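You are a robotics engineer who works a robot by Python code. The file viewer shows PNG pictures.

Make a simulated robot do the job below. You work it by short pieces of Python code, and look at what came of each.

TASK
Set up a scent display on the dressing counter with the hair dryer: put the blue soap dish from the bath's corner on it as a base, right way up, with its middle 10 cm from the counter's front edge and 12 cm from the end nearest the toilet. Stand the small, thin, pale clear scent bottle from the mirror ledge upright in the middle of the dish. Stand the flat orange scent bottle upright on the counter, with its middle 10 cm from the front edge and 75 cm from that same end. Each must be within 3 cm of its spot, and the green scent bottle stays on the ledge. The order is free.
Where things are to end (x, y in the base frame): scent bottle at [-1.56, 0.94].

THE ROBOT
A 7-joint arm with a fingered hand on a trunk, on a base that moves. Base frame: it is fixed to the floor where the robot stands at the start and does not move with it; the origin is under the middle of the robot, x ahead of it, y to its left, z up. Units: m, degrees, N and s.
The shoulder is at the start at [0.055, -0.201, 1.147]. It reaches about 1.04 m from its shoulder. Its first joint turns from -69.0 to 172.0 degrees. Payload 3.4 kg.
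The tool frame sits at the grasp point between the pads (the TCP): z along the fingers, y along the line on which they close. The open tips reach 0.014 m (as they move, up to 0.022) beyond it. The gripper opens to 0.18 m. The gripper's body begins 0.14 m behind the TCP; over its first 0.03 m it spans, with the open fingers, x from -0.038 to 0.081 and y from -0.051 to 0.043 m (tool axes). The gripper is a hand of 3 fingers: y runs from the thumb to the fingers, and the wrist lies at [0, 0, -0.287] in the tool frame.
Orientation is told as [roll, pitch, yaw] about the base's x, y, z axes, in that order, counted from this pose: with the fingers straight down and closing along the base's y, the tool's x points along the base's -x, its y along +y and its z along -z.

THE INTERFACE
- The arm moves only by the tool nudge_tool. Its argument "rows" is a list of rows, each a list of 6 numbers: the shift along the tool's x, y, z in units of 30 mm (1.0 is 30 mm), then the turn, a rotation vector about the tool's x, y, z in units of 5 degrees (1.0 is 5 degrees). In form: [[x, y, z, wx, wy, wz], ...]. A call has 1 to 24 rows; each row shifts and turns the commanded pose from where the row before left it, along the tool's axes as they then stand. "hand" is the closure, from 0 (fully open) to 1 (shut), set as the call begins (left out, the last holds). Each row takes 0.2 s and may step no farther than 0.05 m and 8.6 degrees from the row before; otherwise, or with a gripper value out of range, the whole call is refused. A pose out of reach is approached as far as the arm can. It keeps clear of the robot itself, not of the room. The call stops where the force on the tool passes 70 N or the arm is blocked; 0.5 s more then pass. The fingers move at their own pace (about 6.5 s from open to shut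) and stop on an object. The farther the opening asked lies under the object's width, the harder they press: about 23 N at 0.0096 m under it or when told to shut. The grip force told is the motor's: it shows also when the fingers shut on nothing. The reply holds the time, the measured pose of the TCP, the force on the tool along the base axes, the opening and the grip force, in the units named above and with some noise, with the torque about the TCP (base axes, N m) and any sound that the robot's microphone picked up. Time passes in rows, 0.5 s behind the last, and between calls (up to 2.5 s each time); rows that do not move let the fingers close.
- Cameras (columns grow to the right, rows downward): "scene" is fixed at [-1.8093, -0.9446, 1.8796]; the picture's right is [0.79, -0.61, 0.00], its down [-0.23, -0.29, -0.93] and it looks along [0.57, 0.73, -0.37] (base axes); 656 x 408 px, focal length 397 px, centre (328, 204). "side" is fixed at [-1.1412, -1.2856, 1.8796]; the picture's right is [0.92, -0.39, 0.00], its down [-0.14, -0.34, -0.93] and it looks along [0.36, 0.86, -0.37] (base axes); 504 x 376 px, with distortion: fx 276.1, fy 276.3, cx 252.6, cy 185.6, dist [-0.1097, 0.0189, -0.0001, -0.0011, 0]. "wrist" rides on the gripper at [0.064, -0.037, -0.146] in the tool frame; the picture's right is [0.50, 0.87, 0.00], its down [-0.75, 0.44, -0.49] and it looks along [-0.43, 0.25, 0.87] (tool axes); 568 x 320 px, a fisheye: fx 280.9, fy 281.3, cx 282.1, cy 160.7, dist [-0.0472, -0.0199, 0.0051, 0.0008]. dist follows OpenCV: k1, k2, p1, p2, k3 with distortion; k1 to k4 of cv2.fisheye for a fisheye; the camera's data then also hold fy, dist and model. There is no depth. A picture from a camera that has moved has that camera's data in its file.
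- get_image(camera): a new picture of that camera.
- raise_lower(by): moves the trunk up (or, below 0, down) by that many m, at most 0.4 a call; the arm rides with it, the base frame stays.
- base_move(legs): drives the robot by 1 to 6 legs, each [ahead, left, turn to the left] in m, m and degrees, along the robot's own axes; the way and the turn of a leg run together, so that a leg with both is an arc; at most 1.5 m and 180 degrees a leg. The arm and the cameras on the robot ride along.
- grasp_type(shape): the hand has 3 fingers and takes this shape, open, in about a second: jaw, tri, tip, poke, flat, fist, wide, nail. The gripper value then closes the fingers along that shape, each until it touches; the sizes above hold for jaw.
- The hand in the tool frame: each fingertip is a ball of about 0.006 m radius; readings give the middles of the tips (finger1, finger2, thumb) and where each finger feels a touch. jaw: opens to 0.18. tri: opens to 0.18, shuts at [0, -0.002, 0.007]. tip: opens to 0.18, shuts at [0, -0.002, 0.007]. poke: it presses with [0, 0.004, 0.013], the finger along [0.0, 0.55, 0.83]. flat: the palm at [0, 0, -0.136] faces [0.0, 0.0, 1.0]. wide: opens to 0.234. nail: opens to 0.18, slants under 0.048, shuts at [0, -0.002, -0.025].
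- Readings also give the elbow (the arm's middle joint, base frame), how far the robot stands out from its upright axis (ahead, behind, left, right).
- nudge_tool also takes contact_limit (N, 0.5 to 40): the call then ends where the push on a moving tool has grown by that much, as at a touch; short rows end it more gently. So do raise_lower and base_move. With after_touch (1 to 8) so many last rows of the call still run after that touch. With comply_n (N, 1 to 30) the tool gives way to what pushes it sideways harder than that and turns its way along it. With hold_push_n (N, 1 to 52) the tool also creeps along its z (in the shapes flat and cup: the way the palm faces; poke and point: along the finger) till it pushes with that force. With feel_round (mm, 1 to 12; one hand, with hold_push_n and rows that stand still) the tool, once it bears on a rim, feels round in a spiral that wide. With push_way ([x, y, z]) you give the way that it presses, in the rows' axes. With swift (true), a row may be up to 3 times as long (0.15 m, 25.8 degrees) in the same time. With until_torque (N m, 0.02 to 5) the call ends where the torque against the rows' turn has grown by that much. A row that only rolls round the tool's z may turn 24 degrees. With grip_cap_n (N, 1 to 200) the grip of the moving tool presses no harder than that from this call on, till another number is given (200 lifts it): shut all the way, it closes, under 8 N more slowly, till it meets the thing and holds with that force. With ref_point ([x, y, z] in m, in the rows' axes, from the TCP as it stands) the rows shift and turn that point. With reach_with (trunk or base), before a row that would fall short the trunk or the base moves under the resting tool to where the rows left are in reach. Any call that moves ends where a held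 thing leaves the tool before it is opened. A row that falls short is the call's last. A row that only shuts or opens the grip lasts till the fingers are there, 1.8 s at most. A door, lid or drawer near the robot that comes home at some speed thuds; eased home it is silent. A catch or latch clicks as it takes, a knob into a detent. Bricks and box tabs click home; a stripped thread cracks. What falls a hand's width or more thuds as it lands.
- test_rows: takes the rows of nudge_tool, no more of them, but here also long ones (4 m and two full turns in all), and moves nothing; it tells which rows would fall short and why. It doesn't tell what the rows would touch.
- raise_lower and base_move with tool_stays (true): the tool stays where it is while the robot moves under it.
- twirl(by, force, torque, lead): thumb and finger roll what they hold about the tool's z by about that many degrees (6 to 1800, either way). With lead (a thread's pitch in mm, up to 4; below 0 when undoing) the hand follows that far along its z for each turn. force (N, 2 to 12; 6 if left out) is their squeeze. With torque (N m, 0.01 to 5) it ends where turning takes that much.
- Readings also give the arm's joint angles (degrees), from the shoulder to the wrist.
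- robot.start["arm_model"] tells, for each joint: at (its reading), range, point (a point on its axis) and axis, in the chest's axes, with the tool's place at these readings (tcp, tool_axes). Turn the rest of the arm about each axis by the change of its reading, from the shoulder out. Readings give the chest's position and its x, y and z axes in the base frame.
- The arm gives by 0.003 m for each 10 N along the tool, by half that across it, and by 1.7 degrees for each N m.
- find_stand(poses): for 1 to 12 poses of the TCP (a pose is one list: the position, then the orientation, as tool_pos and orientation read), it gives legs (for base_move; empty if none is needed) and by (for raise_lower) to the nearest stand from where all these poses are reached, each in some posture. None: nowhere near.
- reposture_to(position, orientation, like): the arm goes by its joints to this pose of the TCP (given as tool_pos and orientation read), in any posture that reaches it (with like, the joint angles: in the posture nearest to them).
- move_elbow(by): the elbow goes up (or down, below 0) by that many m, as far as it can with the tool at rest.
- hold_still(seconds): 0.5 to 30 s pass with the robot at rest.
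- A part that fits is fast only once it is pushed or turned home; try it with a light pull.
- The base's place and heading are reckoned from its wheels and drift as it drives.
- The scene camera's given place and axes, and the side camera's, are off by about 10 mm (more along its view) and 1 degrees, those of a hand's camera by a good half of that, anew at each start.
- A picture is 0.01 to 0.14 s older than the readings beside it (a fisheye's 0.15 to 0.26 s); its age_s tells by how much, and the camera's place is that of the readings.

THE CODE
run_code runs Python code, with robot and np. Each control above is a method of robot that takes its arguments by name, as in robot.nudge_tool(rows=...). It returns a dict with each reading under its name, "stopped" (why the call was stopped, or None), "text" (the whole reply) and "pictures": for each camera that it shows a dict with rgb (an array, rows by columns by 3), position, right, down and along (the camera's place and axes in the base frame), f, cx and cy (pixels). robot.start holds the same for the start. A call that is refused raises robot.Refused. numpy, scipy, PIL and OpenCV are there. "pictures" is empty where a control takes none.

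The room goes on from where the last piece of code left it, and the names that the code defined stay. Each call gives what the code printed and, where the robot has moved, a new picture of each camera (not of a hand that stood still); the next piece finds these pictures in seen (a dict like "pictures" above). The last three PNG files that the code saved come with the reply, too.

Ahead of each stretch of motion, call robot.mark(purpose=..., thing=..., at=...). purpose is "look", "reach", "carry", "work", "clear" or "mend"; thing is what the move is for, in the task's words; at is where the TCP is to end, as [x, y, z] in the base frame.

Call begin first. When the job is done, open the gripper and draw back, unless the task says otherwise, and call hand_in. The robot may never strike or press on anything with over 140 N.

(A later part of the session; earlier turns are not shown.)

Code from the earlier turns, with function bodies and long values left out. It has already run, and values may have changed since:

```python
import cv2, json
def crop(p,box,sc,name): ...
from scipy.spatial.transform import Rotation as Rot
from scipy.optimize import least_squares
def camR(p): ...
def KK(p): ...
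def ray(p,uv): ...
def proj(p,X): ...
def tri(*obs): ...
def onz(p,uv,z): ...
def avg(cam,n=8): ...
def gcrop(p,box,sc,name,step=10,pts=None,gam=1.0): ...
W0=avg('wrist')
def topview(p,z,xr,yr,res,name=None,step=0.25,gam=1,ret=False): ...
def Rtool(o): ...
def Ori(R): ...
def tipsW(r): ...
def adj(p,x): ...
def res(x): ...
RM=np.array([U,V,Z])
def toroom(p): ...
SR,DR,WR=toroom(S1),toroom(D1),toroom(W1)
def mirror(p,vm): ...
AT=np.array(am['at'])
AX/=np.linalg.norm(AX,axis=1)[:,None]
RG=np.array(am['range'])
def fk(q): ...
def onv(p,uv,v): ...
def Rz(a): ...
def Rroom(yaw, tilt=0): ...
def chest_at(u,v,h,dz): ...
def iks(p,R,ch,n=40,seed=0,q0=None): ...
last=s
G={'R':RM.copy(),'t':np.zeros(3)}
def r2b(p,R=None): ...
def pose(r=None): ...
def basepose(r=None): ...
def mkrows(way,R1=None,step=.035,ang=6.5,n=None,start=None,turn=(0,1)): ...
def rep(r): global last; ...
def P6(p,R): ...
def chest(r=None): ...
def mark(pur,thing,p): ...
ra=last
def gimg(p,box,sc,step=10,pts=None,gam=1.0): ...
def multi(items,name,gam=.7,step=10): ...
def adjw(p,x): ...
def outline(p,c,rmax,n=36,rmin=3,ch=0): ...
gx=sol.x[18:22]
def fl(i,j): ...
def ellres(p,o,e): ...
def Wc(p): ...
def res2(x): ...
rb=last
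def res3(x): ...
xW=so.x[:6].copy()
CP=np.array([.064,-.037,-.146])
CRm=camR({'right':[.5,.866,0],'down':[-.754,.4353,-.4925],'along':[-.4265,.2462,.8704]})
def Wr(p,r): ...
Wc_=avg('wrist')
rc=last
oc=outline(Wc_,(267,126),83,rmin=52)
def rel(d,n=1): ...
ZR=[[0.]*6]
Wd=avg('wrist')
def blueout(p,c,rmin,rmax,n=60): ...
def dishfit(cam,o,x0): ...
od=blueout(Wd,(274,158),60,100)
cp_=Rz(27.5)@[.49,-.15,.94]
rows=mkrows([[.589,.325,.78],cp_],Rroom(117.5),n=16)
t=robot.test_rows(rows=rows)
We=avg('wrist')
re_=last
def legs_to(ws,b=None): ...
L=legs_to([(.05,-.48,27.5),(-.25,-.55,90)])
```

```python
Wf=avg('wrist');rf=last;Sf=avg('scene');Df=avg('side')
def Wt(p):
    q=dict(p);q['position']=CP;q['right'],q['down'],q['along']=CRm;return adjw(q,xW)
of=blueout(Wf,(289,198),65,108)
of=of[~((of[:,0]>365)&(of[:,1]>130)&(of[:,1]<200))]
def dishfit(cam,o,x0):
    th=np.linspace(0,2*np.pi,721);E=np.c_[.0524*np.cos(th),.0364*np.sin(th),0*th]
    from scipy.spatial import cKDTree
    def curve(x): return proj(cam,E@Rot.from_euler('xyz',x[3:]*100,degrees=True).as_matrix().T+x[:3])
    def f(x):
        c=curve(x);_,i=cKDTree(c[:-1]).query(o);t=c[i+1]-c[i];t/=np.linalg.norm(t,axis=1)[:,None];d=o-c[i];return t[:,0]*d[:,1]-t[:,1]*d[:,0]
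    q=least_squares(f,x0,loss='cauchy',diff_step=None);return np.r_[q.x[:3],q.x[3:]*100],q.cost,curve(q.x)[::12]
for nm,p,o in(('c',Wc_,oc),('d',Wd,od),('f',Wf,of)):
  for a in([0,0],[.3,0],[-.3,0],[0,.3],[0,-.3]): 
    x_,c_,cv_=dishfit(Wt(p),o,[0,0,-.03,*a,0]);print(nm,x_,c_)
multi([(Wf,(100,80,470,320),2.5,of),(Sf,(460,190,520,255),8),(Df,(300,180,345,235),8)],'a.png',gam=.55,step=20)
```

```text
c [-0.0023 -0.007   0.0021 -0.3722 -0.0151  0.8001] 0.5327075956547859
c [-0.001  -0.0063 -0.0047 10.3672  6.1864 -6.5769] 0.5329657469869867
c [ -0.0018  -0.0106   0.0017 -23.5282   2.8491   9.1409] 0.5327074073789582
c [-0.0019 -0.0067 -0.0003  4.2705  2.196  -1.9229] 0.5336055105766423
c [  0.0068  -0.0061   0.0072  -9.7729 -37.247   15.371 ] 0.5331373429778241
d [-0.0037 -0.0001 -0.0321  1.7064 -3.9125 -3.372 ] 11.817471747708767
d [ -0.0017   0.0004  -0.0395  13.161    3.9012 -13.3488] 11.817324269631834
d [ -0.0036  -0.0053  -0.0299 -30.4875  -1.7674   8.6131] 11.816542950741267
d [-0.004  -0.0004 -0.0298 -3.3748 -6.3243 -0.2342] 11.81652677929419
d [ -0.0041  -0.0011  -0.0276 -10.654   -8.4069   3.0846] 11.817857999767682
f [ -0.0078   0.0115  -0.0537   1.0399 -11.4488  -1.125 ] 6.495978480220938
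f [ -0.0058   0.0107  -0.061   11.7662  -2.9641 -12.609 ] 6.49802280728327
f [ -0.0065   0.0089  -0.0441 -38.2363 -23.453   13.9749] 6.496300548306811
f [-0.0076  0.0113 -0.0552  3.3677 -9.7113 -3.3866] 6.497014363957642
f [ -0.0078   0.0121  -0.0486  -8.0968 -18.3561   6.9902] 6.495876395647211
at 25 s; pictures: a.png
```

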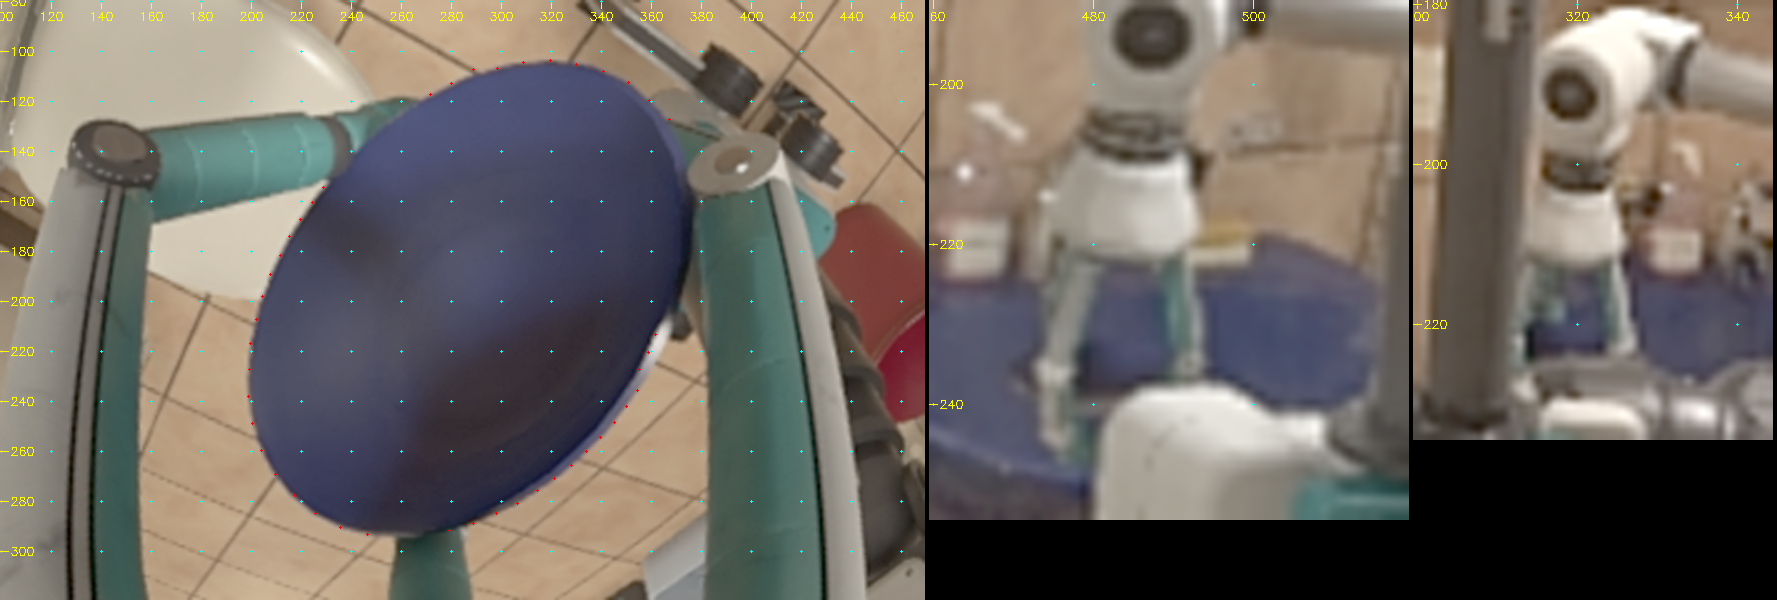

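```python
L=legs_to([(-.75,-.52,90),(-1.336,-.385,90)]);print(L)
rep(robot.base_move(legs=L))
```

```text
[[0.03274067693907388, 0.4882488508458011, -1.7107110727036314], [0.13499999999999987, 0.5860000000000001, 0.0]]
stop None | room tcp [-1.1944  0.1004  0.9375] [   0.1   -0.1 -179.6] base [-1.343 -0.394 90.311]
time_s: 31.3
tool_pos: [-1.0141, 0.639, 0.9375]
orientation: [0.1, -0.1, 153.0]
ft_force: [0.3, 0.2, -0.8]
moment: [0.01, 0.01, 0.02]
gripper_width: 0.0025
grasp_force: 8.9
shape: jaw
fingertips: [[0.0029, 0.004, 0.0059], [-0.0065, 0.0013, 0.0059], [-0.0002, -0.0042, 0.0052]]
joint angles: [110.7, 48.2, -95.7, 106.3, -79.9, 92.2, 57.7]
elbow: [-0.8085, 0.3482, 1.2085]
trunk travel left (down, up): [-0.255, 0.288]
robot x, y, heading: [-1.3741, 0.2684, 62.9]
stands out: [0.597, 0.279, 0.259, 0.545]
chest position: [-1.3514, 0.3031, 1.1481]
chest axes: [[0.4522, 0.8836, -0.1217], [-0.89, 0.456, 0.004], [0.059, 0.1065, 0.9926]]
at 31 s; pictures: scene, wrist, side
```

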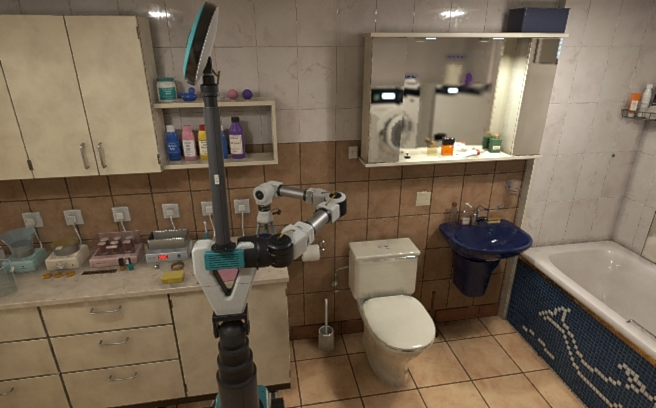

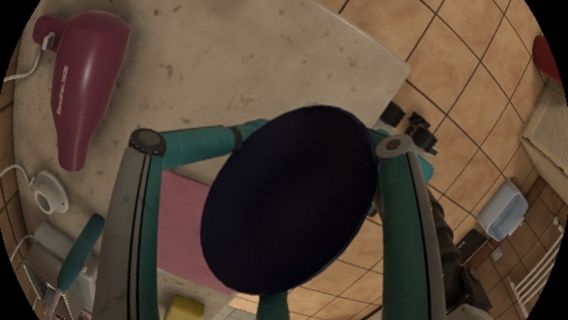

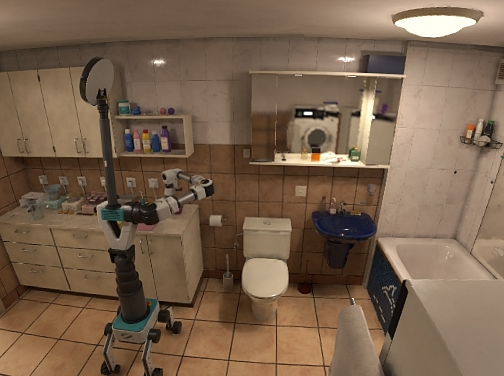

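```python
Wg=avg('wrist');rg=last;Sg=avg('scene');Dg=avg('side')
def flr(i,j): return RM@fl(i,j)
def locate(p,r,show=None,excl=None,init=(0,0,0)):
    """fit the drift (du,dv,deg) to the floor's grout lines in a wrist picture"""
    cam=Wr(p,r);g=p['rgb'].astype(float);lum=g.mean(2)
    bg=cv2.morphologyEx(g,cv2.MORPH_CLOSE,np.ones((5,5)));dark=(bg.mean(2)-lum)/(bg.mean(2)+10)
    floor=(bg[:,:,0]/(bg[:,:,2]+1)>1.45)&(bg[:,:,0]/(bg[:,:,1]+1)<1.65)&(bg[:,:,0]>50)
    floor=cv2.erode(floor.astype('u1'),np.ones((5,5)))>0
    ys,xs=np.nonzero(floor&(dark>.17));X=[];w=[];uv=[]
    for a,b in zip(xs,ys):
        o,d=ray(cam,(a+1e-6,b))
        if d[2]<-.5:
            q=o-d*o[2]/d[2]
            if -1.3<q[1]<.45 and -2.6<q[0]<.45:X.append(q);w.append(dark[b,a]);uv.append((a,b))
    X=np.array(X);w=np.array(w);c=cam['position']*[1,1,0];o=flr(0,0);pt=gx[3]
    def dist(y):
        Y=(X-c)@Rz(y[2]).T+c+[y[0],y[1],0];d=((Y-o)[:,:2]/pt+.5)%1-.5;k=np.abs(d).argmin(1);return d[np.arange(len(d)),k]*pt
    best=max(((w*np.exp(-(dist((a,b,t))/.008)**2)).sum(),a,b,t) for a in np.arange(-.1,.1,.008) for b in np.arange(-.1,.1,.008) for t in np.arange(-4,4.1,1))
    f=least_squares(lambda y:dist(y)/.004,best[1:],loss='cauchy');ok=np.abs(f.fun)<2.5
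    print('drift',f.x,'inliers',ok.sum(),'of',len(ok));return f.x,c
def applyfix(y,c):
    Rr=Rz(y[2]);G['t']=Rr@(G['t']-c)+c+[y[0],y[1],0];G['R']=Rr@G['R']
y,c=locate(Wg,rg);applyfix(y,c)
cam=Wr(Wg,rg);print(pose()[0],basepose())
print('corner',tri((cam,(411,70)),(SR,(288,277)),(DR,(181.5,233.5))))
print('cloth fr',tri((cam,(231,293)),(SR,(238,279)),(DR,(151.3,230))))
topview(cam,.813,(-1.6,-.95),(-.1,.5),0.0007,'a.png',step=.05,gam=.6)
gcrop(Wg,(0,0,568,320),2.7,'b.png',gam=.6,step=20)
```

```text
drift [ 0.0369  0.0124 -1.269 ] inliers 1632 of 1695
[-1.1582  0.1141  0.9375] [-1.3181 -0.3772 89.0417]
corner (array([-1.0656,  0.0076,  0.8182]), [0.0024, 0.0017, 0.0038])
cloth fr (array([-1.3263,  0.0376,  0.8489]), [0.0724, 0.0352, 0.0378])
at 31 s; pictures: a.png, b.png
```

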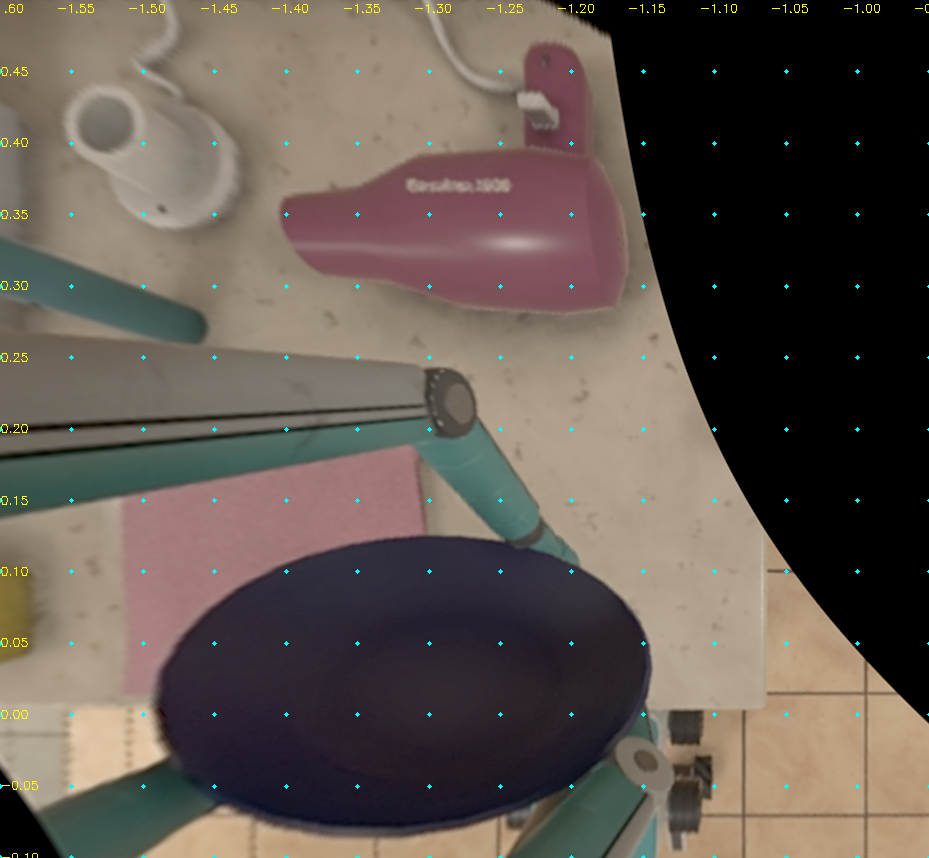

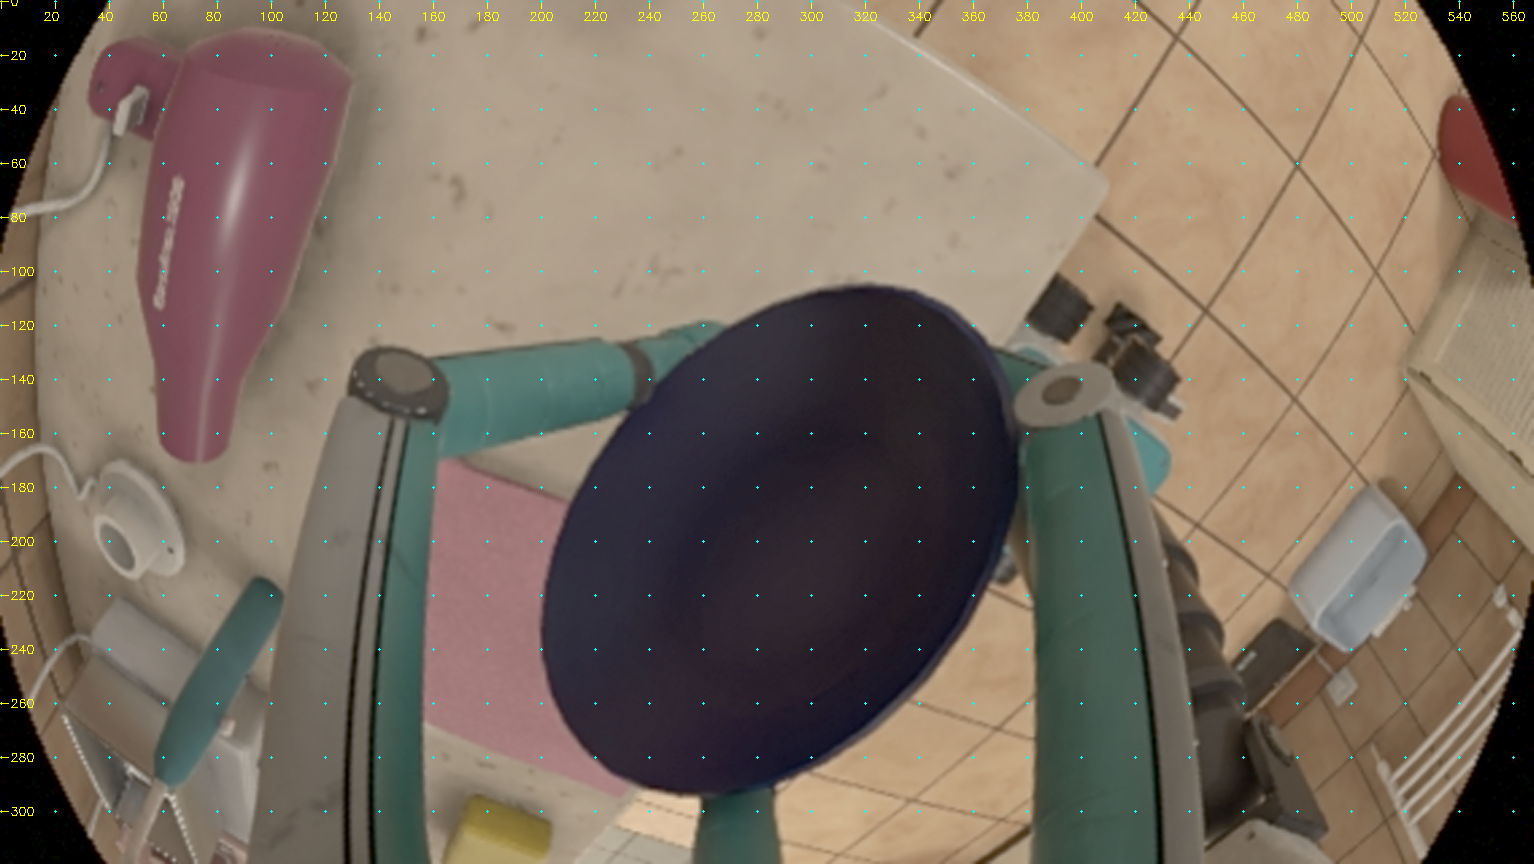

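```python
mark('carry','blue soap dish',[-1.183,.111,.833])
rep(robot.nudge_tool(rows=mkrows([[-1.183,.111,.89],[-1.183,.111,.85]],Rroom(180),n=7)))
rep(robot.nudge_tool(rows=rel([0,0,-.03],12),contact_limit=3))
```

```text
stop None | room tcp [-1.1848  0.1104  0.8519] [  -0.1    0.3 -179.9] base [-1.318 -0.377 89.042]
time_s: 33.1
tool_pos: [-1.0396, 0.6474, 0.8519]
orientation: [-0.1, 0.3, 154.0]
ft_force: [-1.1, 0.2, -0.3]
moment: [0.01, -0.02, 0.03]
gripper_width: 0.0025
grasp_force: 8.7
shape: jaw
fingertips: [[0.0029, 0.004, 0.0059], [-0.0065, 0.0013, 0.0059], [-0.0002, -0.0042, 0.0052]]
joint angles: [102.9, 44.7, -98.6, 107.6, -87.6, 85.0, 61.3]
elbow: [-0.8137, 0.3756, 1.1729]
joints allow a turn about the tool's z of: [110.0, -230.0]
trunk travel left (down, up): [-0.255, 0.288]
robot x, y, heading: [-1.3744, 0.2686, 62.9]
stands out: [0.595, 0.279, 0.259, 0.528]
chest position: [-1.3518, 0.3034, 1.1481]
chest axes: [[0.4522, 0.8836, -0.1217], [-0.89, 0.456, 0.0039], [0.059, 0.1066, 0.9926]]
stop stopped in row 10: the force on the tool changed by as much as was asked; the commanded pose now lies on the row's line, as far along as the tool got | room tcp [-1.1852  0.1101  0.8355] [  -0.1    0.3 -179.9] base [-1.319 -0.377 89.042]
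time_s: 35.5
tool_pos: [-1.0401, 0.6473, 0.8355]
orientation: [-0.1, 0.3, 154.0]
ft_force: [-1.0, 0.9, 1.2]
moment: [-0.01, 0.02, 0.0]
gripper_width: 0.0024
grasp_force: 8.9
shape: jaw
fingertips: [[0.0029, 0.004, 0.0059], [-0.0065, 0.0013, 0.0059], [-0.0002, -0.0042, 0.0052]]
joint angles: [102.1, 44.7, -100.3, 107.6, -88.8, 83.0, 61.4]
elbow: [-0.8163, 0.3799, 1.1677]
joints allow a turn about the tool's z of: [110.0, -230.0]
trunk travel left (down, up): [-0.255, 0.287]
robot x, y, heading: [-1.3745, 0.2686, 62.9]
stands out: [0.595, 0.279, 0.259, 0.528]
chest position: [-1.352, 0.3042, 1.1495]
chest axes: [[0.4523, 0.8836, -0.1213], [-0.89, 0.456, 0.0038], [0.0587, 0.1062, 0.9926]]
stopped in row 10: the force on the tool changed by as much as was asked; the commanded pose now lies on the row's line, as far along as the tool got
at 36 s; pictures: scene, wrist, side
```

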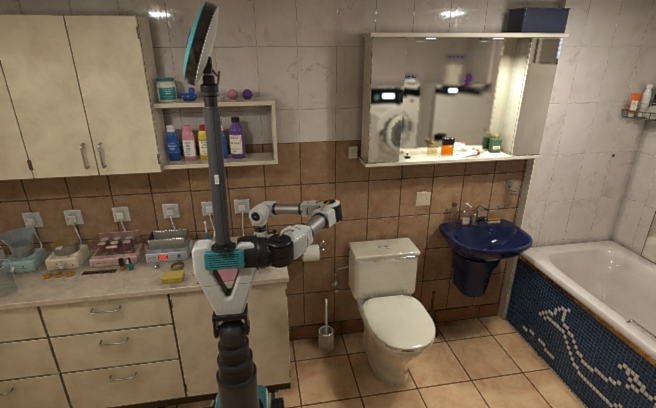

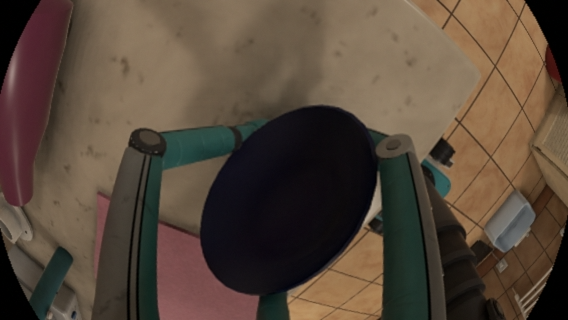

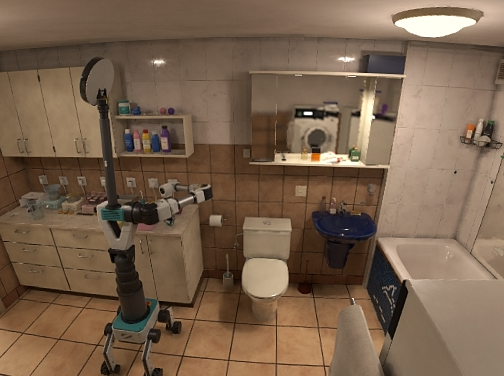

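```python
ZC=.823
rep(robot.nudge_tool(rows=rel([0,0,.004])+ZR*5,hand=.78))
```

```text
stop None | room tcp [-1.1831  0.1101  0.8373] [  -0.1    0.3 -179.9] base [-1.318 -0.377 89.042]
time_s: 36.9
tool_pos: [-1.0382, 0.6464, 0.8373]
orientation: [-0.1, 0.3, 154.0]
ft_force: [-0.1, -0.4, -0.9]
mean force: [0.06, 0.04, -0.51]
moment: [0.0, 0.0, 0.05]
gripper_width: 0.041
grasp_force: 0.2
shape: jaw
fingertips: [[0.0221, 0.0129, 0.0072], [-0.0215, 0.0139, 0.0073], [0.0001, -0.0274, 0.0065]]
joint angles: [102.4, 44.8, -100.0, 107.7, -88.5, 83.3, 61.3]
elbow: [-0.8144, 0.3777, 1.1688]
joints allow a turn about the tool's z of: [110.0, -230.0]
trunk travel left (down, up): [-0.255, 0.287]
robot x, y, heading: [-1.3744, 0.2686, 62.9]
stands out: [0.595, 0.279, 0.259, 0.529]
chest position: [-1.3517, 0.3043, 1.1495]
chest axes: [[0.4523, 0.8836, -0.1214], [-0.8899, 0.4561, 0.004], [0.0589, 0.1063, 0.9926]]
at 37 s; pictures: scene, wrist, side
```

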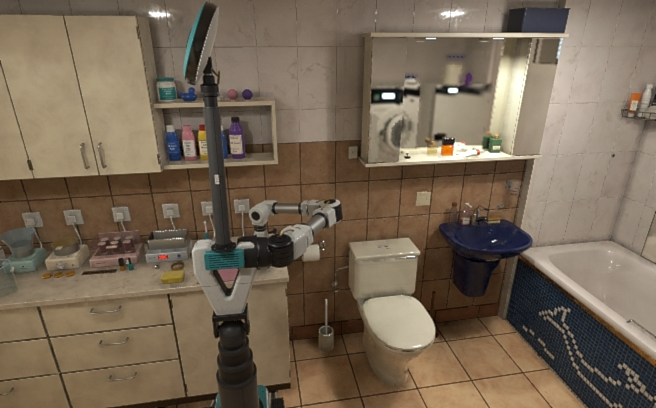

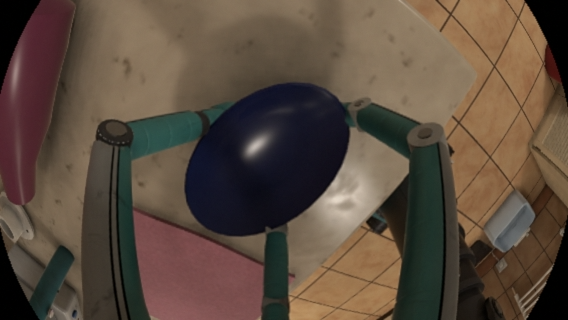

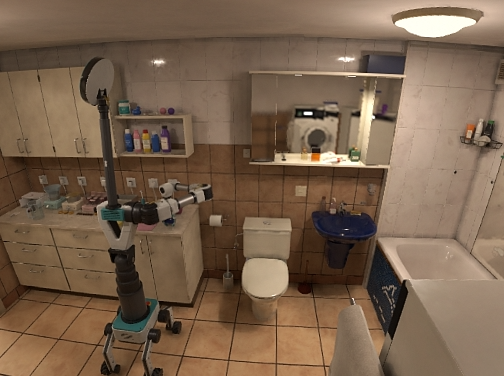

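```python
Wh=seen['wrist'];rh=last
rep(robot.nudge_tool(rows=ZR*9,hand=.38))
```

```text
stop None | room tcp [-1.1833  0.1102  0.8372] [  -0.1    0.3 -179.9] base [-1.318 -0.377 89.042]
time_s: 39.7
tool_pos: [-1.0384, 0.6466, 0.8372]
orientation: [-0.1, 0.3, 154.0]
ft_force: [-0.3, 0.1, -0.1]
mean force: [-0.1, 0.03, -0.14]
moment: [0.03, 0.0, -0.02]
gripper_width: 0.1108
grasp_force: 0.0
shape: jaw
fingertips: [[0.053, 0.0303, 0.0064], [-0.053, 0.0316, 0.0062], [0.0001, -0.0614, 0.0069]]
joint angles: [102.4, 44.7, -100.0, 107.6, -88.5, 83.3, 61.3]
elbow: [-0.8128, 0.3748, 1.1663]
joints allow a turn about the tool's z of: [110.0, -230.0]
trunk travel left (down, up): [-0.255, 0.287]
robot x, y, heading: [-1.3744, 0.2686, 62.9]
stands out: [0.595, 0.279, 0.259, 0.529]
chest position: [-1.3517, 0.3043, 1.1495]
chest axes: [[0.4522, 0.8836, -0.1214], [-0.8899, 0.4561, 0.004], [0.0589, 0.1062, 0.9926]]
at 40 s; pictures: scene, wrist, side
```

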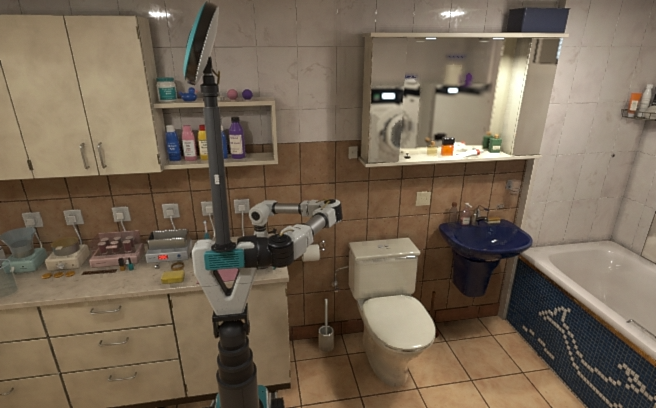

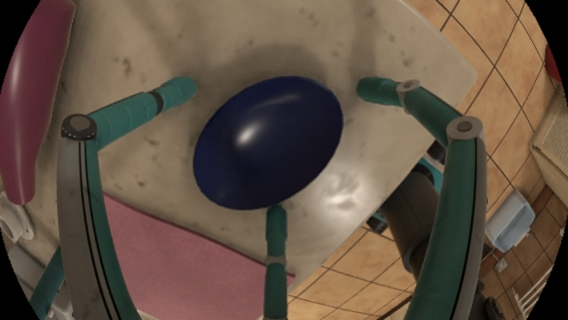

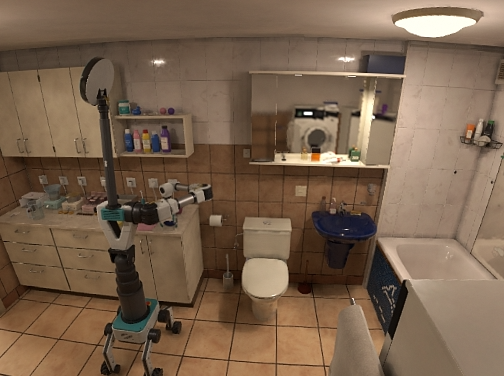

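```python
Wi=avg('wrist');ri=last;Si=avg('scene');Di=avg('side')
oi=blueout(Wi,(268,142),48,90)
cam=Wr(Wi,ri)
for z in(.835,.84,.845):
    f=least_squares(lambda y:ellres(cam,oi,np.r_[y[:2],z,y[2:]]),[-1.18,.11,.052,.036,0],loss='cauchy');print(z,f.x,round(f.cost,2))
print('corner',onz(cam,(477,79),ZC))
def tipsR(r=None):
    r=r or last;return tipsW(r)@G['R'].T+G['t']
print(tipsR())
multi([(Wi,(140,20,500,280),3,oi),(Di,(140,185,200,240),8,proj(DR,tipsR()))],'a.png',gam=.55,step=20)
```

```text
0.835 [-113.727    -1.3861  112.5502    3.4603    0.7584] 0.0
0.84 [ -1.192    0.1131   0.0518   0.0359 -16.2675] 2.04
0.845 [ -1.1897   0.1141   0.05     0.0347 -16.2668] 2.14
corner [-1.0714  0.0083  0.823 ]
[[-1.1302  0.0801  0.831 ]
 [-1.2362  0.0785  0.8307]
 [-1.1834  0.1716  0.8304]]
at 40 s; pictures: a.png
```

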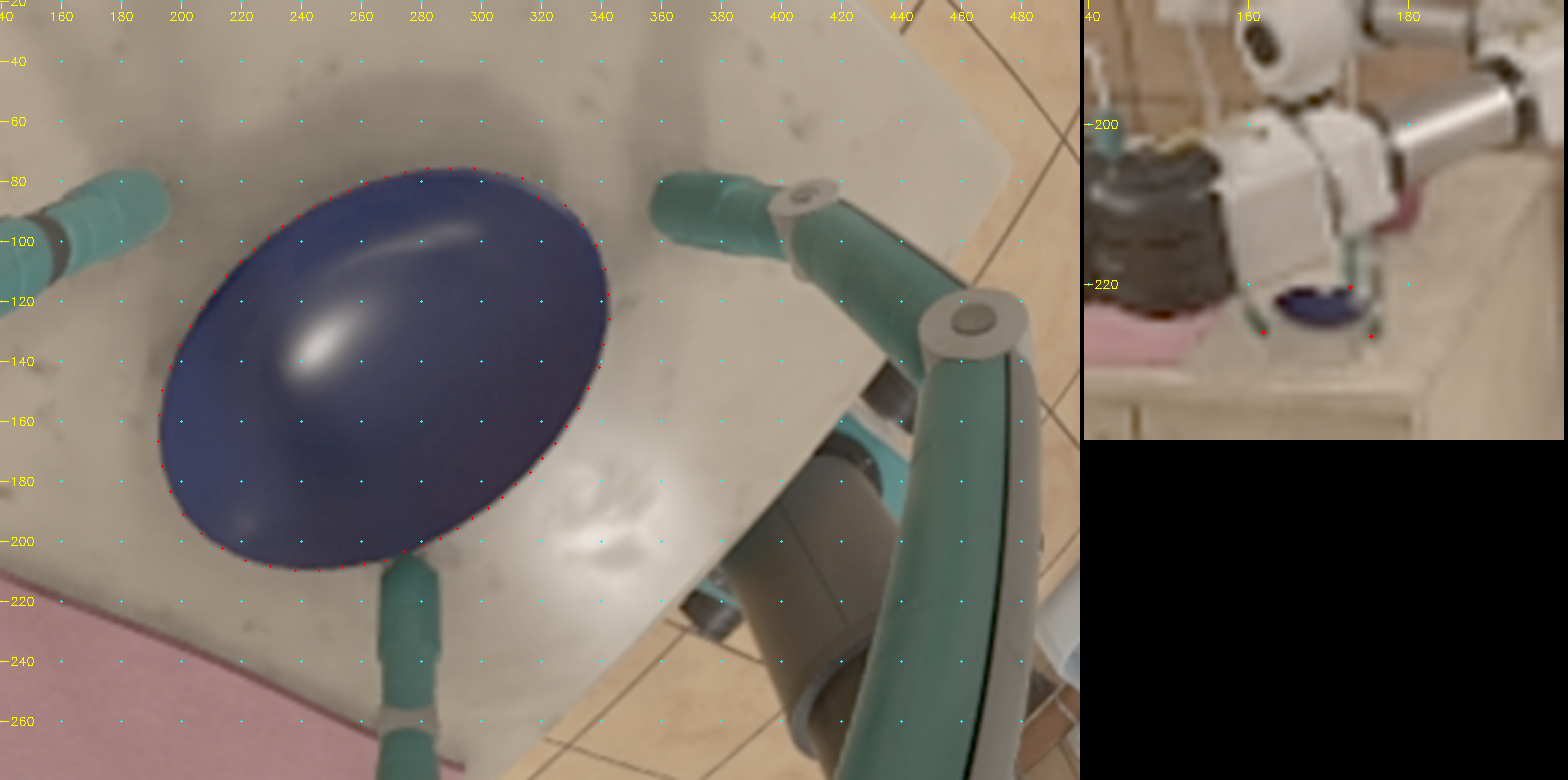

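```python
for a,b in(((160,14),(158,62)),((452,13),(345,59))): print('lamp',tri((mirror(SR,.51),a),(mirror(DR,.51),b)))
def onx(p,uv,x):
    o,d=ray(p,uv);return o+d*(x-o[0])/d[0]
for w,uv,uv2 in((.18,(82,124),(127,82)),(.11,(80,122),(157,100)),(.04,(116,128),(203,123)),(0,(147,136),(237,137))): print(w,onx(Wt(W0),uv,.008),onx(Wt(W0),uv2,.004))
q0=[124,-8,-90,55,-75,95,-130]
for st in [(.04,-.17,125,0),(.04,-.17,125,.07),(.03,-.15,110,.07),(.05,-.15,135,0),(.05,-.1,135,0)]:
    print(st)
    for p,t in(([-.087,.27,1.41],10),([-.087,.445,1.41],10),([-.087,.445,1.33],10),([-.172,.455,1.39],15),([-.172,.46,1.31],15)):
        print('  ',p,[(q.round().tolist(),e.round(2).tolist()) for q,e in iks(p,Rroom(0,t),chest_at(*st),1,q0=q0)])
Sg2=avg('scene',16);Dg2=avg('side',16)
multi([(Sg2,(395,125,465,165),12),(Dg2,(278,138,328,168),15)],'a.png',gam=1.3,step=10)
```

```text
lamp (array([-1.8156, -0.7316,  2.0725]), [0.0023, 0.0023])
lamp (array([ 0.2702, -0.2725,  2.0752]), [0.0035, 0.0035])
0.18 [ 0.008  -0.0745 -0.0807] [ 0.004  -0.0837 -0.0302]
0.11 [ 0.008  -0.0757 -0.0804] [ 0.004  -0.0642 -0.0327]
0.04 [ 0.008  -0.064  -0.0732] [ 0.004  -0.0395 -0.0322]
0 [ 0.008  -0.0533 -0.0686] [ 0.004  -0.0223 -0.0291]
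(0.04, -0.17, 125, 0)
   [-0.087, 0.27, 1.41] []
   [-0.087, 0.445, 1.41] []
   [-0.087, 0.445, 1.33] [([151.0, 29.0, -117.0, 52.0, -64.0, 115.0, -128.0], [0.18, 0.26, 1.42])]
   [-0.172, 0.455, 1.39] [([150.0, 6.0, -147.0, 20.0, -40.0, 115.0, -144.0], [0.05, 0.21, 1.44])]
   [-0.172, 0.46, 1.31] [([141.0, 22.0, -101.0, 45.0, -78.0, 115.0, -125.0], [0.11, 0.28, 1.4])]
(0.04, -0.17, 125, 0.07)
   [-0.087, 0.27, 1.41] [([161.0, 32.0, -111.0, 77.0, -51.0, 115.0, -103.0], [0.23, 0.22, 1.52])]
   [-0.087, 0.445, 1.41] [([153.0, 28.0, -120.0, 49.0, -61.0, 115.0, -130.0], [0.18, 0.25, 1.5])]
   [-0.087, 0.445, 1.33] [([141.0, 38.0, -100.0, 66.0, -74.0, 115.0, -118.0], [0.21, 0.31, 1.44])]
   [-0.172, 0.455, 1.39] [([142.0, 21.0, -102.0, 44.0, -77.0, 115.0, -126.0], [0.11, 0.27, 1.48])]
   [-0.172, 0.46, 1.31] [([136.0, 28.0, -100.0, 60.0, -79.0, 109.0, -116.0], [0.14, 0.3, 1.44])]
(0.03, -0.15, 110, 0.07)
   [-0.087, 0.27, 1.41] [([152.0, 21.0, -97.0, 71.0, -53.0, 115.0, -105.0], [0.23, 0.21, 1.52])]
   [-0.087, 0.445, 1.41] [([146.0, 13.0, -109.0, 40.0, -61.0, 115.0, -134.0], [0.16, 0.23, 1.5])]
   [-0.087, 0.445, 1.33] [([137.0, 22.0, -97.0, 59.0, -70.0, 111.0, -122.0], [0.21, 0.28, 1.45])]
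   [-0.172, 0.455, 1.39] [([139.0, 3.0, -97.0, 32.0, -75.0, 114.0, -132.0], [0.09, 0.24, 1.47])]
   [-0.172, 0.46, 1.31] [([134.0, 11.0, -97.0, 51.0, -74.0, 106.0, -121.0], [0.14, 0.27, 1.45])]
(0.05, -0.15, 135, 0)
   [-0.087, 0.27, 1.41] []
   [-0.087, 0.445, 1.41] []
   [-0.087, 0.445, 1.33] [([162.0, 38.0, -128.0, 62.0, -61.0, 115.0, -122.0], [0.2, 0.29, 1.43])]
   [-0.172, 0.455, 1.39] [([158.0, 20.0, -136.0, 37.0, -55.0, 115.0, -132.0], [0.09, 0.25, 1.46])]
   [-0.172, 0.46, 1.31] [([148.0, 33.0, -110.0, 57.0, -74.0, 115.0, -117.0], [0.13, 0.32, 1.41])]
(0.05, -0.1, 135, 0)
   [-0.087, 0.27, 1.41] []
   [-0.087, 0.445, 1.41] []
   [-0.087, 0.445, 1.33] [([165.0, 39.0, -126.0, 70.0, -58.0, 115.0, -114.0], [0.22, 0.33, 1.43])]
   [-0.172, 0.455, 1.39] [([161.0, 21.0, -132.0, 48.0, -55.0, 115.0, -124.0], [0.11, 0.29, 1.47])]
   [-0.172, 0.46, 1.31] [([151.0, 33.0, -110.0, 65.0, -70.0, 115.0, -109.0], [0.14, 0.36, 1.41])]
at 40 s; pictures: a.png
```

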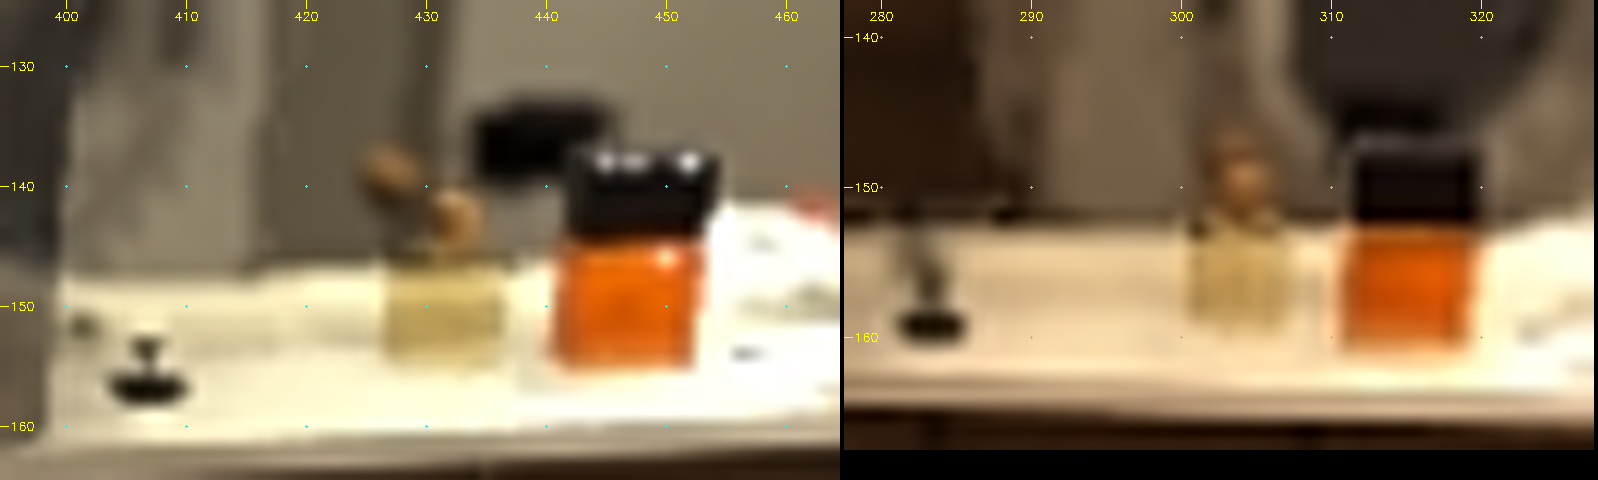

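```python
VM=.494
print('pale cap',tri((SR,(432.6,142.3)),(mirror(SR,VM),(426.9,138.7)),(DR,(304.4,149.3))))
print('orange cap top',tri((SR,(448,138)),(mirror(SR,VM),(440.3,134)),(DR,(315.8,147))))
print('orange', onv(SR,(440.7,155.2),.43),onv(SR,(452.2,155.2),.425),onv(SR,(447,144.4),.425),onv(DR,(310.8,160.6),.425),onv(DR,(319.2,160.6),.425))
print('pale', onv(SR,(426.5,154.8),.445),onv(SR,(436.3,154.8),.44),onv(SR,(431.5,146.3),.445),onv(DR,(300.5,159.5),.44),onv(DR,(307.2,159.5),.44))
def ikbest(p,R,ch,q0):
    cp,cR=ch;pl=cR.T@(np.array(p)-cp);Rl=cR.T@R;mid=RG.mean(1);half=(RG[:,1]-RG[:,0])/2
    def f(q):
        a,b,_=fk(q);return np.r_[(a-pl)*300,Rot.from_matrix(b@Rl.T).as_rotvec()*100,0.5*((q-mid)/half)**6]
    so=least_squares(f,q0,bounds=(RG[:,0],RG[:,1]));return so.x.round().tolist(),round(float(np.linalg.norm(so.fun[:6])),2),(cR@fk(so.x)[2][3]+cp).round(2).tolist()
for st in [(.03,-.15,110,.10),(.03,-.10,95,.10),(.0,-.2,120,.10)]:
  for q0 in ([124,-8,-90,55,-75,95,-130],[124,-8,-86,75,104,-96,84]):
    print(st)
    for p,t in(([-.087,.30,1.41],15),([-.087,.44,1.405],12),([-.087,.445,1.325],12),([-.172,.45,1.39],15),([-.172,.455,1.31],15)):
        print('  ',p,ikbest(p,Rroom(0,t),chest_at(*st),q0))
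```

```text
pale cap (array([-0.1733,  0.453 ,  1.3491]), [0.0027, 0.0003, 0.0028])
orange cap top (array([-0.0865,  0.4435,  1.3725]), [0.0022, 0.0003, 0.0025])
orange [-0.126   0.43    1.2736] [-0.0565  0.425   1.2716] [-0.097   0.425   1.3375] [-0.1199  0.425   1.2699] [-0.0545  0.425   1.2719]
pale [-0.2074  0.445   1.2758] [-0.1488  0.44    1.2744] [-0.1817  0.445   1.3251] [-0.1992  0.44    1.2722] [-0.1467  0.44    1.2737]
(0.03, -0.15, 110, 0.1)
   [-0.087, 0.3, 1.41] ([157.0, 22.0, -107.0, 78.0, -53.0, 105.0, -108.0], 0.0, [0.25, 0.19, 1.56])
   [-0.087, 0.44, 1.405] ([150.0, 17.0, -119.0, 54.0, -53.0, 105.0, -130.0], 0.0, [0.2, 0.22, 1.54])
   [-0.087, 0.445, 1.325] ([144.0, 23.0, -114.0, 68.0, -60.0, 98.0, -122.0], 0.0, [0.23, 0.25, 1.51])
   [-0.172, 0.45, 1.39] ([145.0, 6.0, -118.0, 44.0, -55.0, 103.0, -129.0], 0.0, [0.12, 0.22, 1.53])
   [-0.172, 0.455, 1.31] ([140.0, 12.0, -113.0, 59.0, -62.0, 96.0, -120.0], 0.0, [0.15, 0.26, 1.5])
(0.03, -0.15, 110, 0.1)
   [-0.087, 0.3, 1.41] ([156.0, 24.0, -93.0, 96.0, 132.0, -105.0, 94.0], 0.0, [0.26, 0.19, 1.56])
   [-0.087, 0.44, 1.405] ([152.0, 18.0, -108.0, 74.0, 128.0, -103.0, 72.0], 0.0, [0.21, 0.21, 1.55])
   [-0.087, 0.445, 1.325] ([146.0, 25.0, -105.0, 88.0, 122.0, -97.0, 79.0], 0.0, [0.24, 0.24, 1.52])
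   [-0.172, 0.45, 1.39] ([148.0, 7.0, -107.0, 65.0, 125.0, -100.0, 73.0], 0.0, [0.13, 0.21, 1.54])
   [-0.172, 0.455, 1.31] ([142.0, 14.0, -105.0, 80.0, 118.0, -94.0, 81.0], 0.0, [0.16, 0.25, 1.51])
(0.03, -0.1, 95, 0.1)
   [-0.087, 0.3, 1.41] ([155.0, 11.0, -98.0, 75.0, -49.0, 103.0, -109.0], 0.0, [0.25, 0.18, 1.57])
   [-0.087, 0.44, 1.405] ([150.0, 4.0, -113.0, 51.0, -47.0, 103.0, -131.0], 0.0, [0.2, 0.21, 1.55])
   [-0.087, 0.445, 1.325] ([144.0, 9.0, -108.0, 65.0, -55.0, 96.0, -123.0], 0.0, [0.23, 0.24, 1.52])
   [-0.172, 0.45, 1.39] ([146.0, -9.0, -112.0, 39.0, -49.0, 102.0, -131.0], 0.01, [0.12, 0.22, 1.53])
   [-0.172, 0.455, 1.31] ([141.0, -3.0, -107.0, 55.0, -57.0, 94.0, -121.0], 0.0, [0.15, 0.25, 1.51])
(0.03, -0.1, 95, 0.1)
   [-0.087, 0.3, 1.41] ([154.0, 12.0, -83.0, 93.0, 133.0, -103.0, 93.0], 0.0, [0.26, 0.18, 1.57])
   [-0.087, 0.44, 1.405] ([150.0, 5.0, -98.0, 70.0, 130.0, -102.0, 71.0], 0.0, [0.21, 0.21, 1.55])
   [-0.087, 0.445, 1.325] ([144.0, 10.0, -96.0, 85.0, 124.0, -95.0, 79.0], 0.0, [0.24, 0.24, 1.53])
   [-0.172, 0.45, 1.39] ([147.0, -7.0, -96.0, 60.0, 125.0, -101.0, 72.0], 0.0, [0.13, 0.21, 1.54])
   [-0.172, 0.455, 1.31] ([141.0, -1.0, -95.0, 76.0, 120.0, -93.0, 81.0], 0.0, [0.16, 0.24, 1.51])
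(0.0, -0.2, 120, 0.1)
   [-0.087, 0.3, 1.41] ([160.0, 35.0, -113.0, 81.0, -58.0, 109.0, -110.0], 0.0, [0.24, 0.19, 1.54])
   [-0.087, 0.44, 1.405] ([152.0, 30.0, -123.0, 56.0, -60.0, 108.0, -132.0], 0.0, [0.19, 0.21, 1.52])
   [-0.087, 0.445, 1.325] ([147.0, 37.0, -118.0, 69.0, -66.0, 102.0, -125.0], 0.0, [0.22, 0.24, 1.49])
   [-0.172, 0.45, 1.39] ([146.0, 20.0, -121.0, 49.0, -61.0, 104.0, -130.0], 0.0, [0.11, 0.22, 1.52])
   [-0.172, 0.455, 1.31] ([141.0, 27.0, -116.0, 62.0, -67.0, 98.0, -122.0], 0.0, [0.15, 0.25, 1.49])
(0.0, -0.2, 120, 0.1)
   [-0.087, 0.3, 1.41] ([160.0, 36.0, -101.0, 100.0, 129.0, -109.0, 92.0], 0.0, [0.25, 0.18, 1.54])
   [-0.087, 0.44, 1.405] ([155.0, 30.0, -115.0, 77.0, 124.0, -105.0, 69.0], 0.0, [0.2, 0.2, 1.53])
   [-0.087, 0.445, 1.325] ([149.0, 38.0, -112.0, 91.0, 118.0, -100.0, 77.0], 0.0, [0.23, 0.23, 1.49])
   [-0.172, 0.45, 1.39] ([149.0, 21.0, -114.0, 70.0, 121.0, -101.0, 72.0], 0.0, [0.13, 0.21, 1.53])
   [-0.172, 0.455, 1.31] ([144.0, 28.0, -111.0, 84.0, 115.0, -96.0, 80.0], 0.0, [0.16, 0.24, 1.5])
at 40 s; pictures: none, as the robot has not moved
```

```python
ST=(.03,-.15,110)
def carry(p,R,frm,to):
    "pose that rides with the base from stand frm to stand to"
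    Q=Rz(to[2]-frm[2]);return Q@(np.array(p)-[frm[0],frm[1],0])+[to[0],to[1],0],Q@R
b=basepose()
pT,RT=carry([-.10,.27,1.43],Rroom(0,12),ST,b);print(pT,Ori(RT))
ch=chest_at(*b,.10)
qT=ikbest(pT,RT,ch,[156,24,-93,96,132,-105,94]);print(qT)
for p1,yaw in(([-1.183,.06,1.10],180),([-1.183,.06,1.25],180)):
    q1=iks(p1,Rroom(yaw),ch,1,q0=last['joint angles'])[0][0];print(q1)
    for t in np.linspace(0,1,9):
        a,Rr,ps=fk((1-t)*q1+t*np.array(qT[0]));print(t,ch[1]@a+ch[0],ch[1]@ps[5]+ch[0],ch[1]@ps[3]+ch[0])
print('shelf',tri((SR,(276.5,163)),(DR,(188,156.5))),'cab',tri((SR,(160.5,171.5)),(DR,(116.5,157.5))))
```

```text
[-1.2896  0.0616  1.43  ] [ 12.       0.     -20.9583]
([158.0, 21.0, -92.0, 91.0, 136.0, -108.0, 95.0], 0.0, [-1.01, -0.15, 1.57])
[117.2326  47.4727 -93.787  111.8814 -72.9082  95.359   63.7977]
0.0 [-1.183  0.06   1.1  ] [-1.1829  0.0602  1.3872] [-0.8507 -0.0637  1.3446]
0.125 [-1.355   0.0246  1.2187] [-1.1961  0.0578  1.4556] [-0.8674 -0.06    1.3744]
0.25 [-1.4672  0.024   1.406 ] [-1.2059  0.0574  1.5204] [-0.8851 -0.0603  1.4049]
0.375 [-1.5003  0.0834  1.5879] [-1.2144  0.0579  1.578 ] [-0.9035 -0.0649  1.4357]
0.5 [-1.4738  0.1843  1.6912] [-1.2242  0.0579  1.6262] [-0.9228 -0.0738  1.466 ]
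0.625 [-1.4243  0.2721  1.6844] [-1.2374  0.055   1.6635] [-0.9427 -0.0868  1.4954]
0.75 [-1.3779  0.2884  1.5945] [-1.2558  0.0465  1.6898] [-0.9633 -0.1037  1.5232]
0.875 [-1.3361  0.2086  1.4882] [-1.2798  0.0298  1.7058] [-0.9844 -0.1244  1.5488]
1.0 [-1.2855  0.0615  1.433 ] [-1.3089  0.0028  1.7132] [-1.0061 -0.1484  1.5718]
[131.4992  42.76   -92.0698  98.9229 -60.6732 106.7385  59.1413]
0.0 [-1.183  0.06   1.25 ] [-1.1829  0.0602  1.5372] [-0.8751 -0.0791  1.4198]
0.125 [-1.3538  0.0153  1.3498] [-1.1937  0.044   1.5865] [-0.8899 -0.0807  1.4408]
0.25 [-1.4639 -0.0089  1.5218] [-1.2018  0.034   1.6312] [-0.9052 -0.0844  1.4616]
0.375 [-1.4959  0.0313  1.6939] [-1.2098  0.0296  1.6686] [-0.9209 -0.0901  1.482 ]
0.5 [-1.4734  0.1304  1.7871] [-1.2203  0.0288  1.6968] [-0.9372 -0.098   1.5019]
0.625 [-1.4323  0.2322  1.7627] [-1.2352  0.0288  1.7149] [-0.9539 -0.1079  1.5211]
0.75 [-1.3922  0.2669  1.6458] [-1.2551  0.0265  1.7229] [-0.9709 -0.1196  1.5392]
0.875 [-1.3478  0.2006  1.51  ] [-1.2801  0.0187  1.7217] [-0.9883 -0.1332  1.5562]
1.0 [-1.2855  0.0615  1.433 ] [-1.3089  0.0028  1.7132] [-1.0061 -0.1484  1.5718]
shelf (array([-1.0791,  0.3677,  1.2942]), [0.0014, 0.0014]) cab (array([-1.6439,  0.2985,  1.2981]), [0.0002, 0.0002])
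at 40 s; pictures: none, as the robot has not moved
```

```python
def wristext(q,ch,d,L=.095,r=.04):
    cp,cR=ch;a,Rr,ps=fk(q);ps=ps@cR.T+cp;tz=cR@Rr[:,2]
    R=np.eye(3)
    for i in range(5): R=R@Rot.from_rotvec(AX[i]*np.radians(q[i]-AT[i])).as_matrix()
    ax=-(cR@R@AX[5]);d=np.array(d,float);c=ax@d
    return ps[5]@d+max(L*c,-.045*c)+r*np.sqrt(1-c*c),c
for r in(ra,rb,rc,re_):
    ch=(np.array(r['chest position']),np.array(r['chest axes']).T);print(r['stands out'][0]+.0025,wristext(np.array(r['joint angles']),ch,[1,0,0]))
for st in [(.03,-.15,110,.10),(-.05,-.28,130,.10),(-.08,-.32,145,.10),(-.12,-.38,160,.10)]:
    print(st);ch=chest_at(*st)
    for p,t in(([-.087,.44,1.405],14),([-.087,.448,1.325],14),([-.172,.45,1.39],16),([-.172,.458,1.31],16)):
        o=ikbest(p,Rroom(0,t),ch,[140,20,-110,55,-65,95,-130]);o2=iks(p,Rroom(0,t),ch,1,q0=[140,20,-110,55,-65,95,-130])
        print('  ',p,o,np.round(wristext(np.array(o[0]),ch,[0,1,0]),3),[np.round(wristext(q,ch,[0,1,0]),3) for q,_ in o2])
```

```text
0.7525 (np.float64(0.7467949444123133), np.float64(0.7157362363509756))
0.7725 (np.float64(0.7623154522780053), np.float64(0.6370188367467824))
0.7715 (np.float64(0.7607175369797411), np.float64(0.5905424534118767))
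0.5984999999999999 (np.float64(0.5915932688914727), np.float64(0.8501026988294346))
(0.03, -0.15, 110, 0.1)
   [-0.087, 0.44, 1.405] ([150.0, 18.0, -118.0, 57.0, -55.0, 104.0, -128.0], 0.0, [0.2, 0.22, 1.54]) [0.474 0.764] [array([0.471, 0.801])]
   [-0.087, 0.448, 1.325] ([144.0, 24.0, -113.0, 69.0, -62.0, 98.0, -121.0], 0.0, [0.23, 0.25, 1.51]) [0.485 0.833] [array([0.481, 0.862])]
   [-0.172, 0.45, 1.39] ([146.0, 7.0, -117.0, 45.0, -56.0, 102.0, -128.0], 0.0, [0.12, 0.22, 1.53]) [0.469 0.752] [array([0.47 , 0.789])]
   [-0.172, 0.458, 1.31] ([140.0, 13.0, -112.0, 59.0, -63.0, 96.0, -119.0], 0.0, [0.15, 0.26, 1.5]) [0.483 0.835] [array([0.481, 0.857])]
(-0.05, -0.28, 130, 0.1)
   [-0.087, 0.44, 1.405] ([156.0, 43.0, -126.0, 52.0, -73.0, 111.0, -141.0], 0.01, [0.15, 0.18, 1.49]) [0.461 0.606] [array([0.461, 0.618])]
   [-0.087, 0.448, 1.325] ([151.0, 52.0, -121.0, 65.0, -78.0, 107.0, -134.0], 0.0, [0.18, 0.2, 1.45]) [0.477 0.692] [array([0.474, 0.708])]
   [-0.172, 0.45, 1.39] ([149.0, 35.0, -123.0, 47.0, -72.0, 107.0, -138.0], 0.0, [0.08, 0.19, 1.5]) [0.46 0.65] [array([0.464, 0.662])]
   [-0.172, 0.458, 1.31] ([144.0, 43.0, -118.0, 60.0, -77.0, 102.0, -130.0], 0.0, [0.12, 0.21, 1.46]) [0.475 0.736] [array([0.476, 0.744])]
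(-0.08, -0.32, 145, 0.1)
   [-0.087, 0.44, 1.405] ([170.0, 53.0, -141.0, 45.0, -82.0, 115.0, -151.0], 7.59, [0.08, 0.17, 1.48]) [0.473 0.475] []
   [-0.087, 0.448, 1.325] ([170.0, 68.0, -132.0, 64.0, -92.0, 115.0, -141.0], 3.56, [0.13, 0.2, 1.4]) [0.478 0.609] []
   [-0.172, 0.45, 1.39] ([161.0, 54.0, -126.0, 51.0, -88.0, 114.0, -141.0], 0.01, [0.06, 0.19, 1.46]) [0.46 0.6 ] [array([0.46 , 0.603])]
   [-0.172, 0.458, 1.31] ([156.0, 64.0, -120.0, 64.0, -92.0, 111.0, -135.0], 0.01, [0.09, 0.21, 1.41]) [0.472 0.689] [array([0.473, 0.681])]
(-0.12, -0.38, 160, 0.1)
   [-0.087, 0.44, 1.405] ([170.0, 52.0, -147.0, 9.0, -100.0, 115.0, -172.0], 22.21, [-0.09, 0.14, 1.48]) [0.461 0.018] []
   [-0.087, 0.448, 1.325] ([170.0, 62.0, -133.0, 16.0, -113.0, 115.0, -172.0], 23.3, [-0.07, 0.16, 1.44]) [0.509 0.066] []
   [-0.172, 0.45, 1.39] ([170.0, 54.0, -144.0, 17.0, -97.0, 115.0, -169.0], 10.81, [-0.09, 0.14, 1.47]) [0.471 0.18 ] []
   [-0.172, 0.458, 1.31] ([170.0, 70.0, -126.0, 38.0, -114.0, 115.0, -159.0], 14.53, [-0.04, 0.18, 1.39]) [0.504 0.348] []
at 40 s; pictures: none, as the robot has not moved
```

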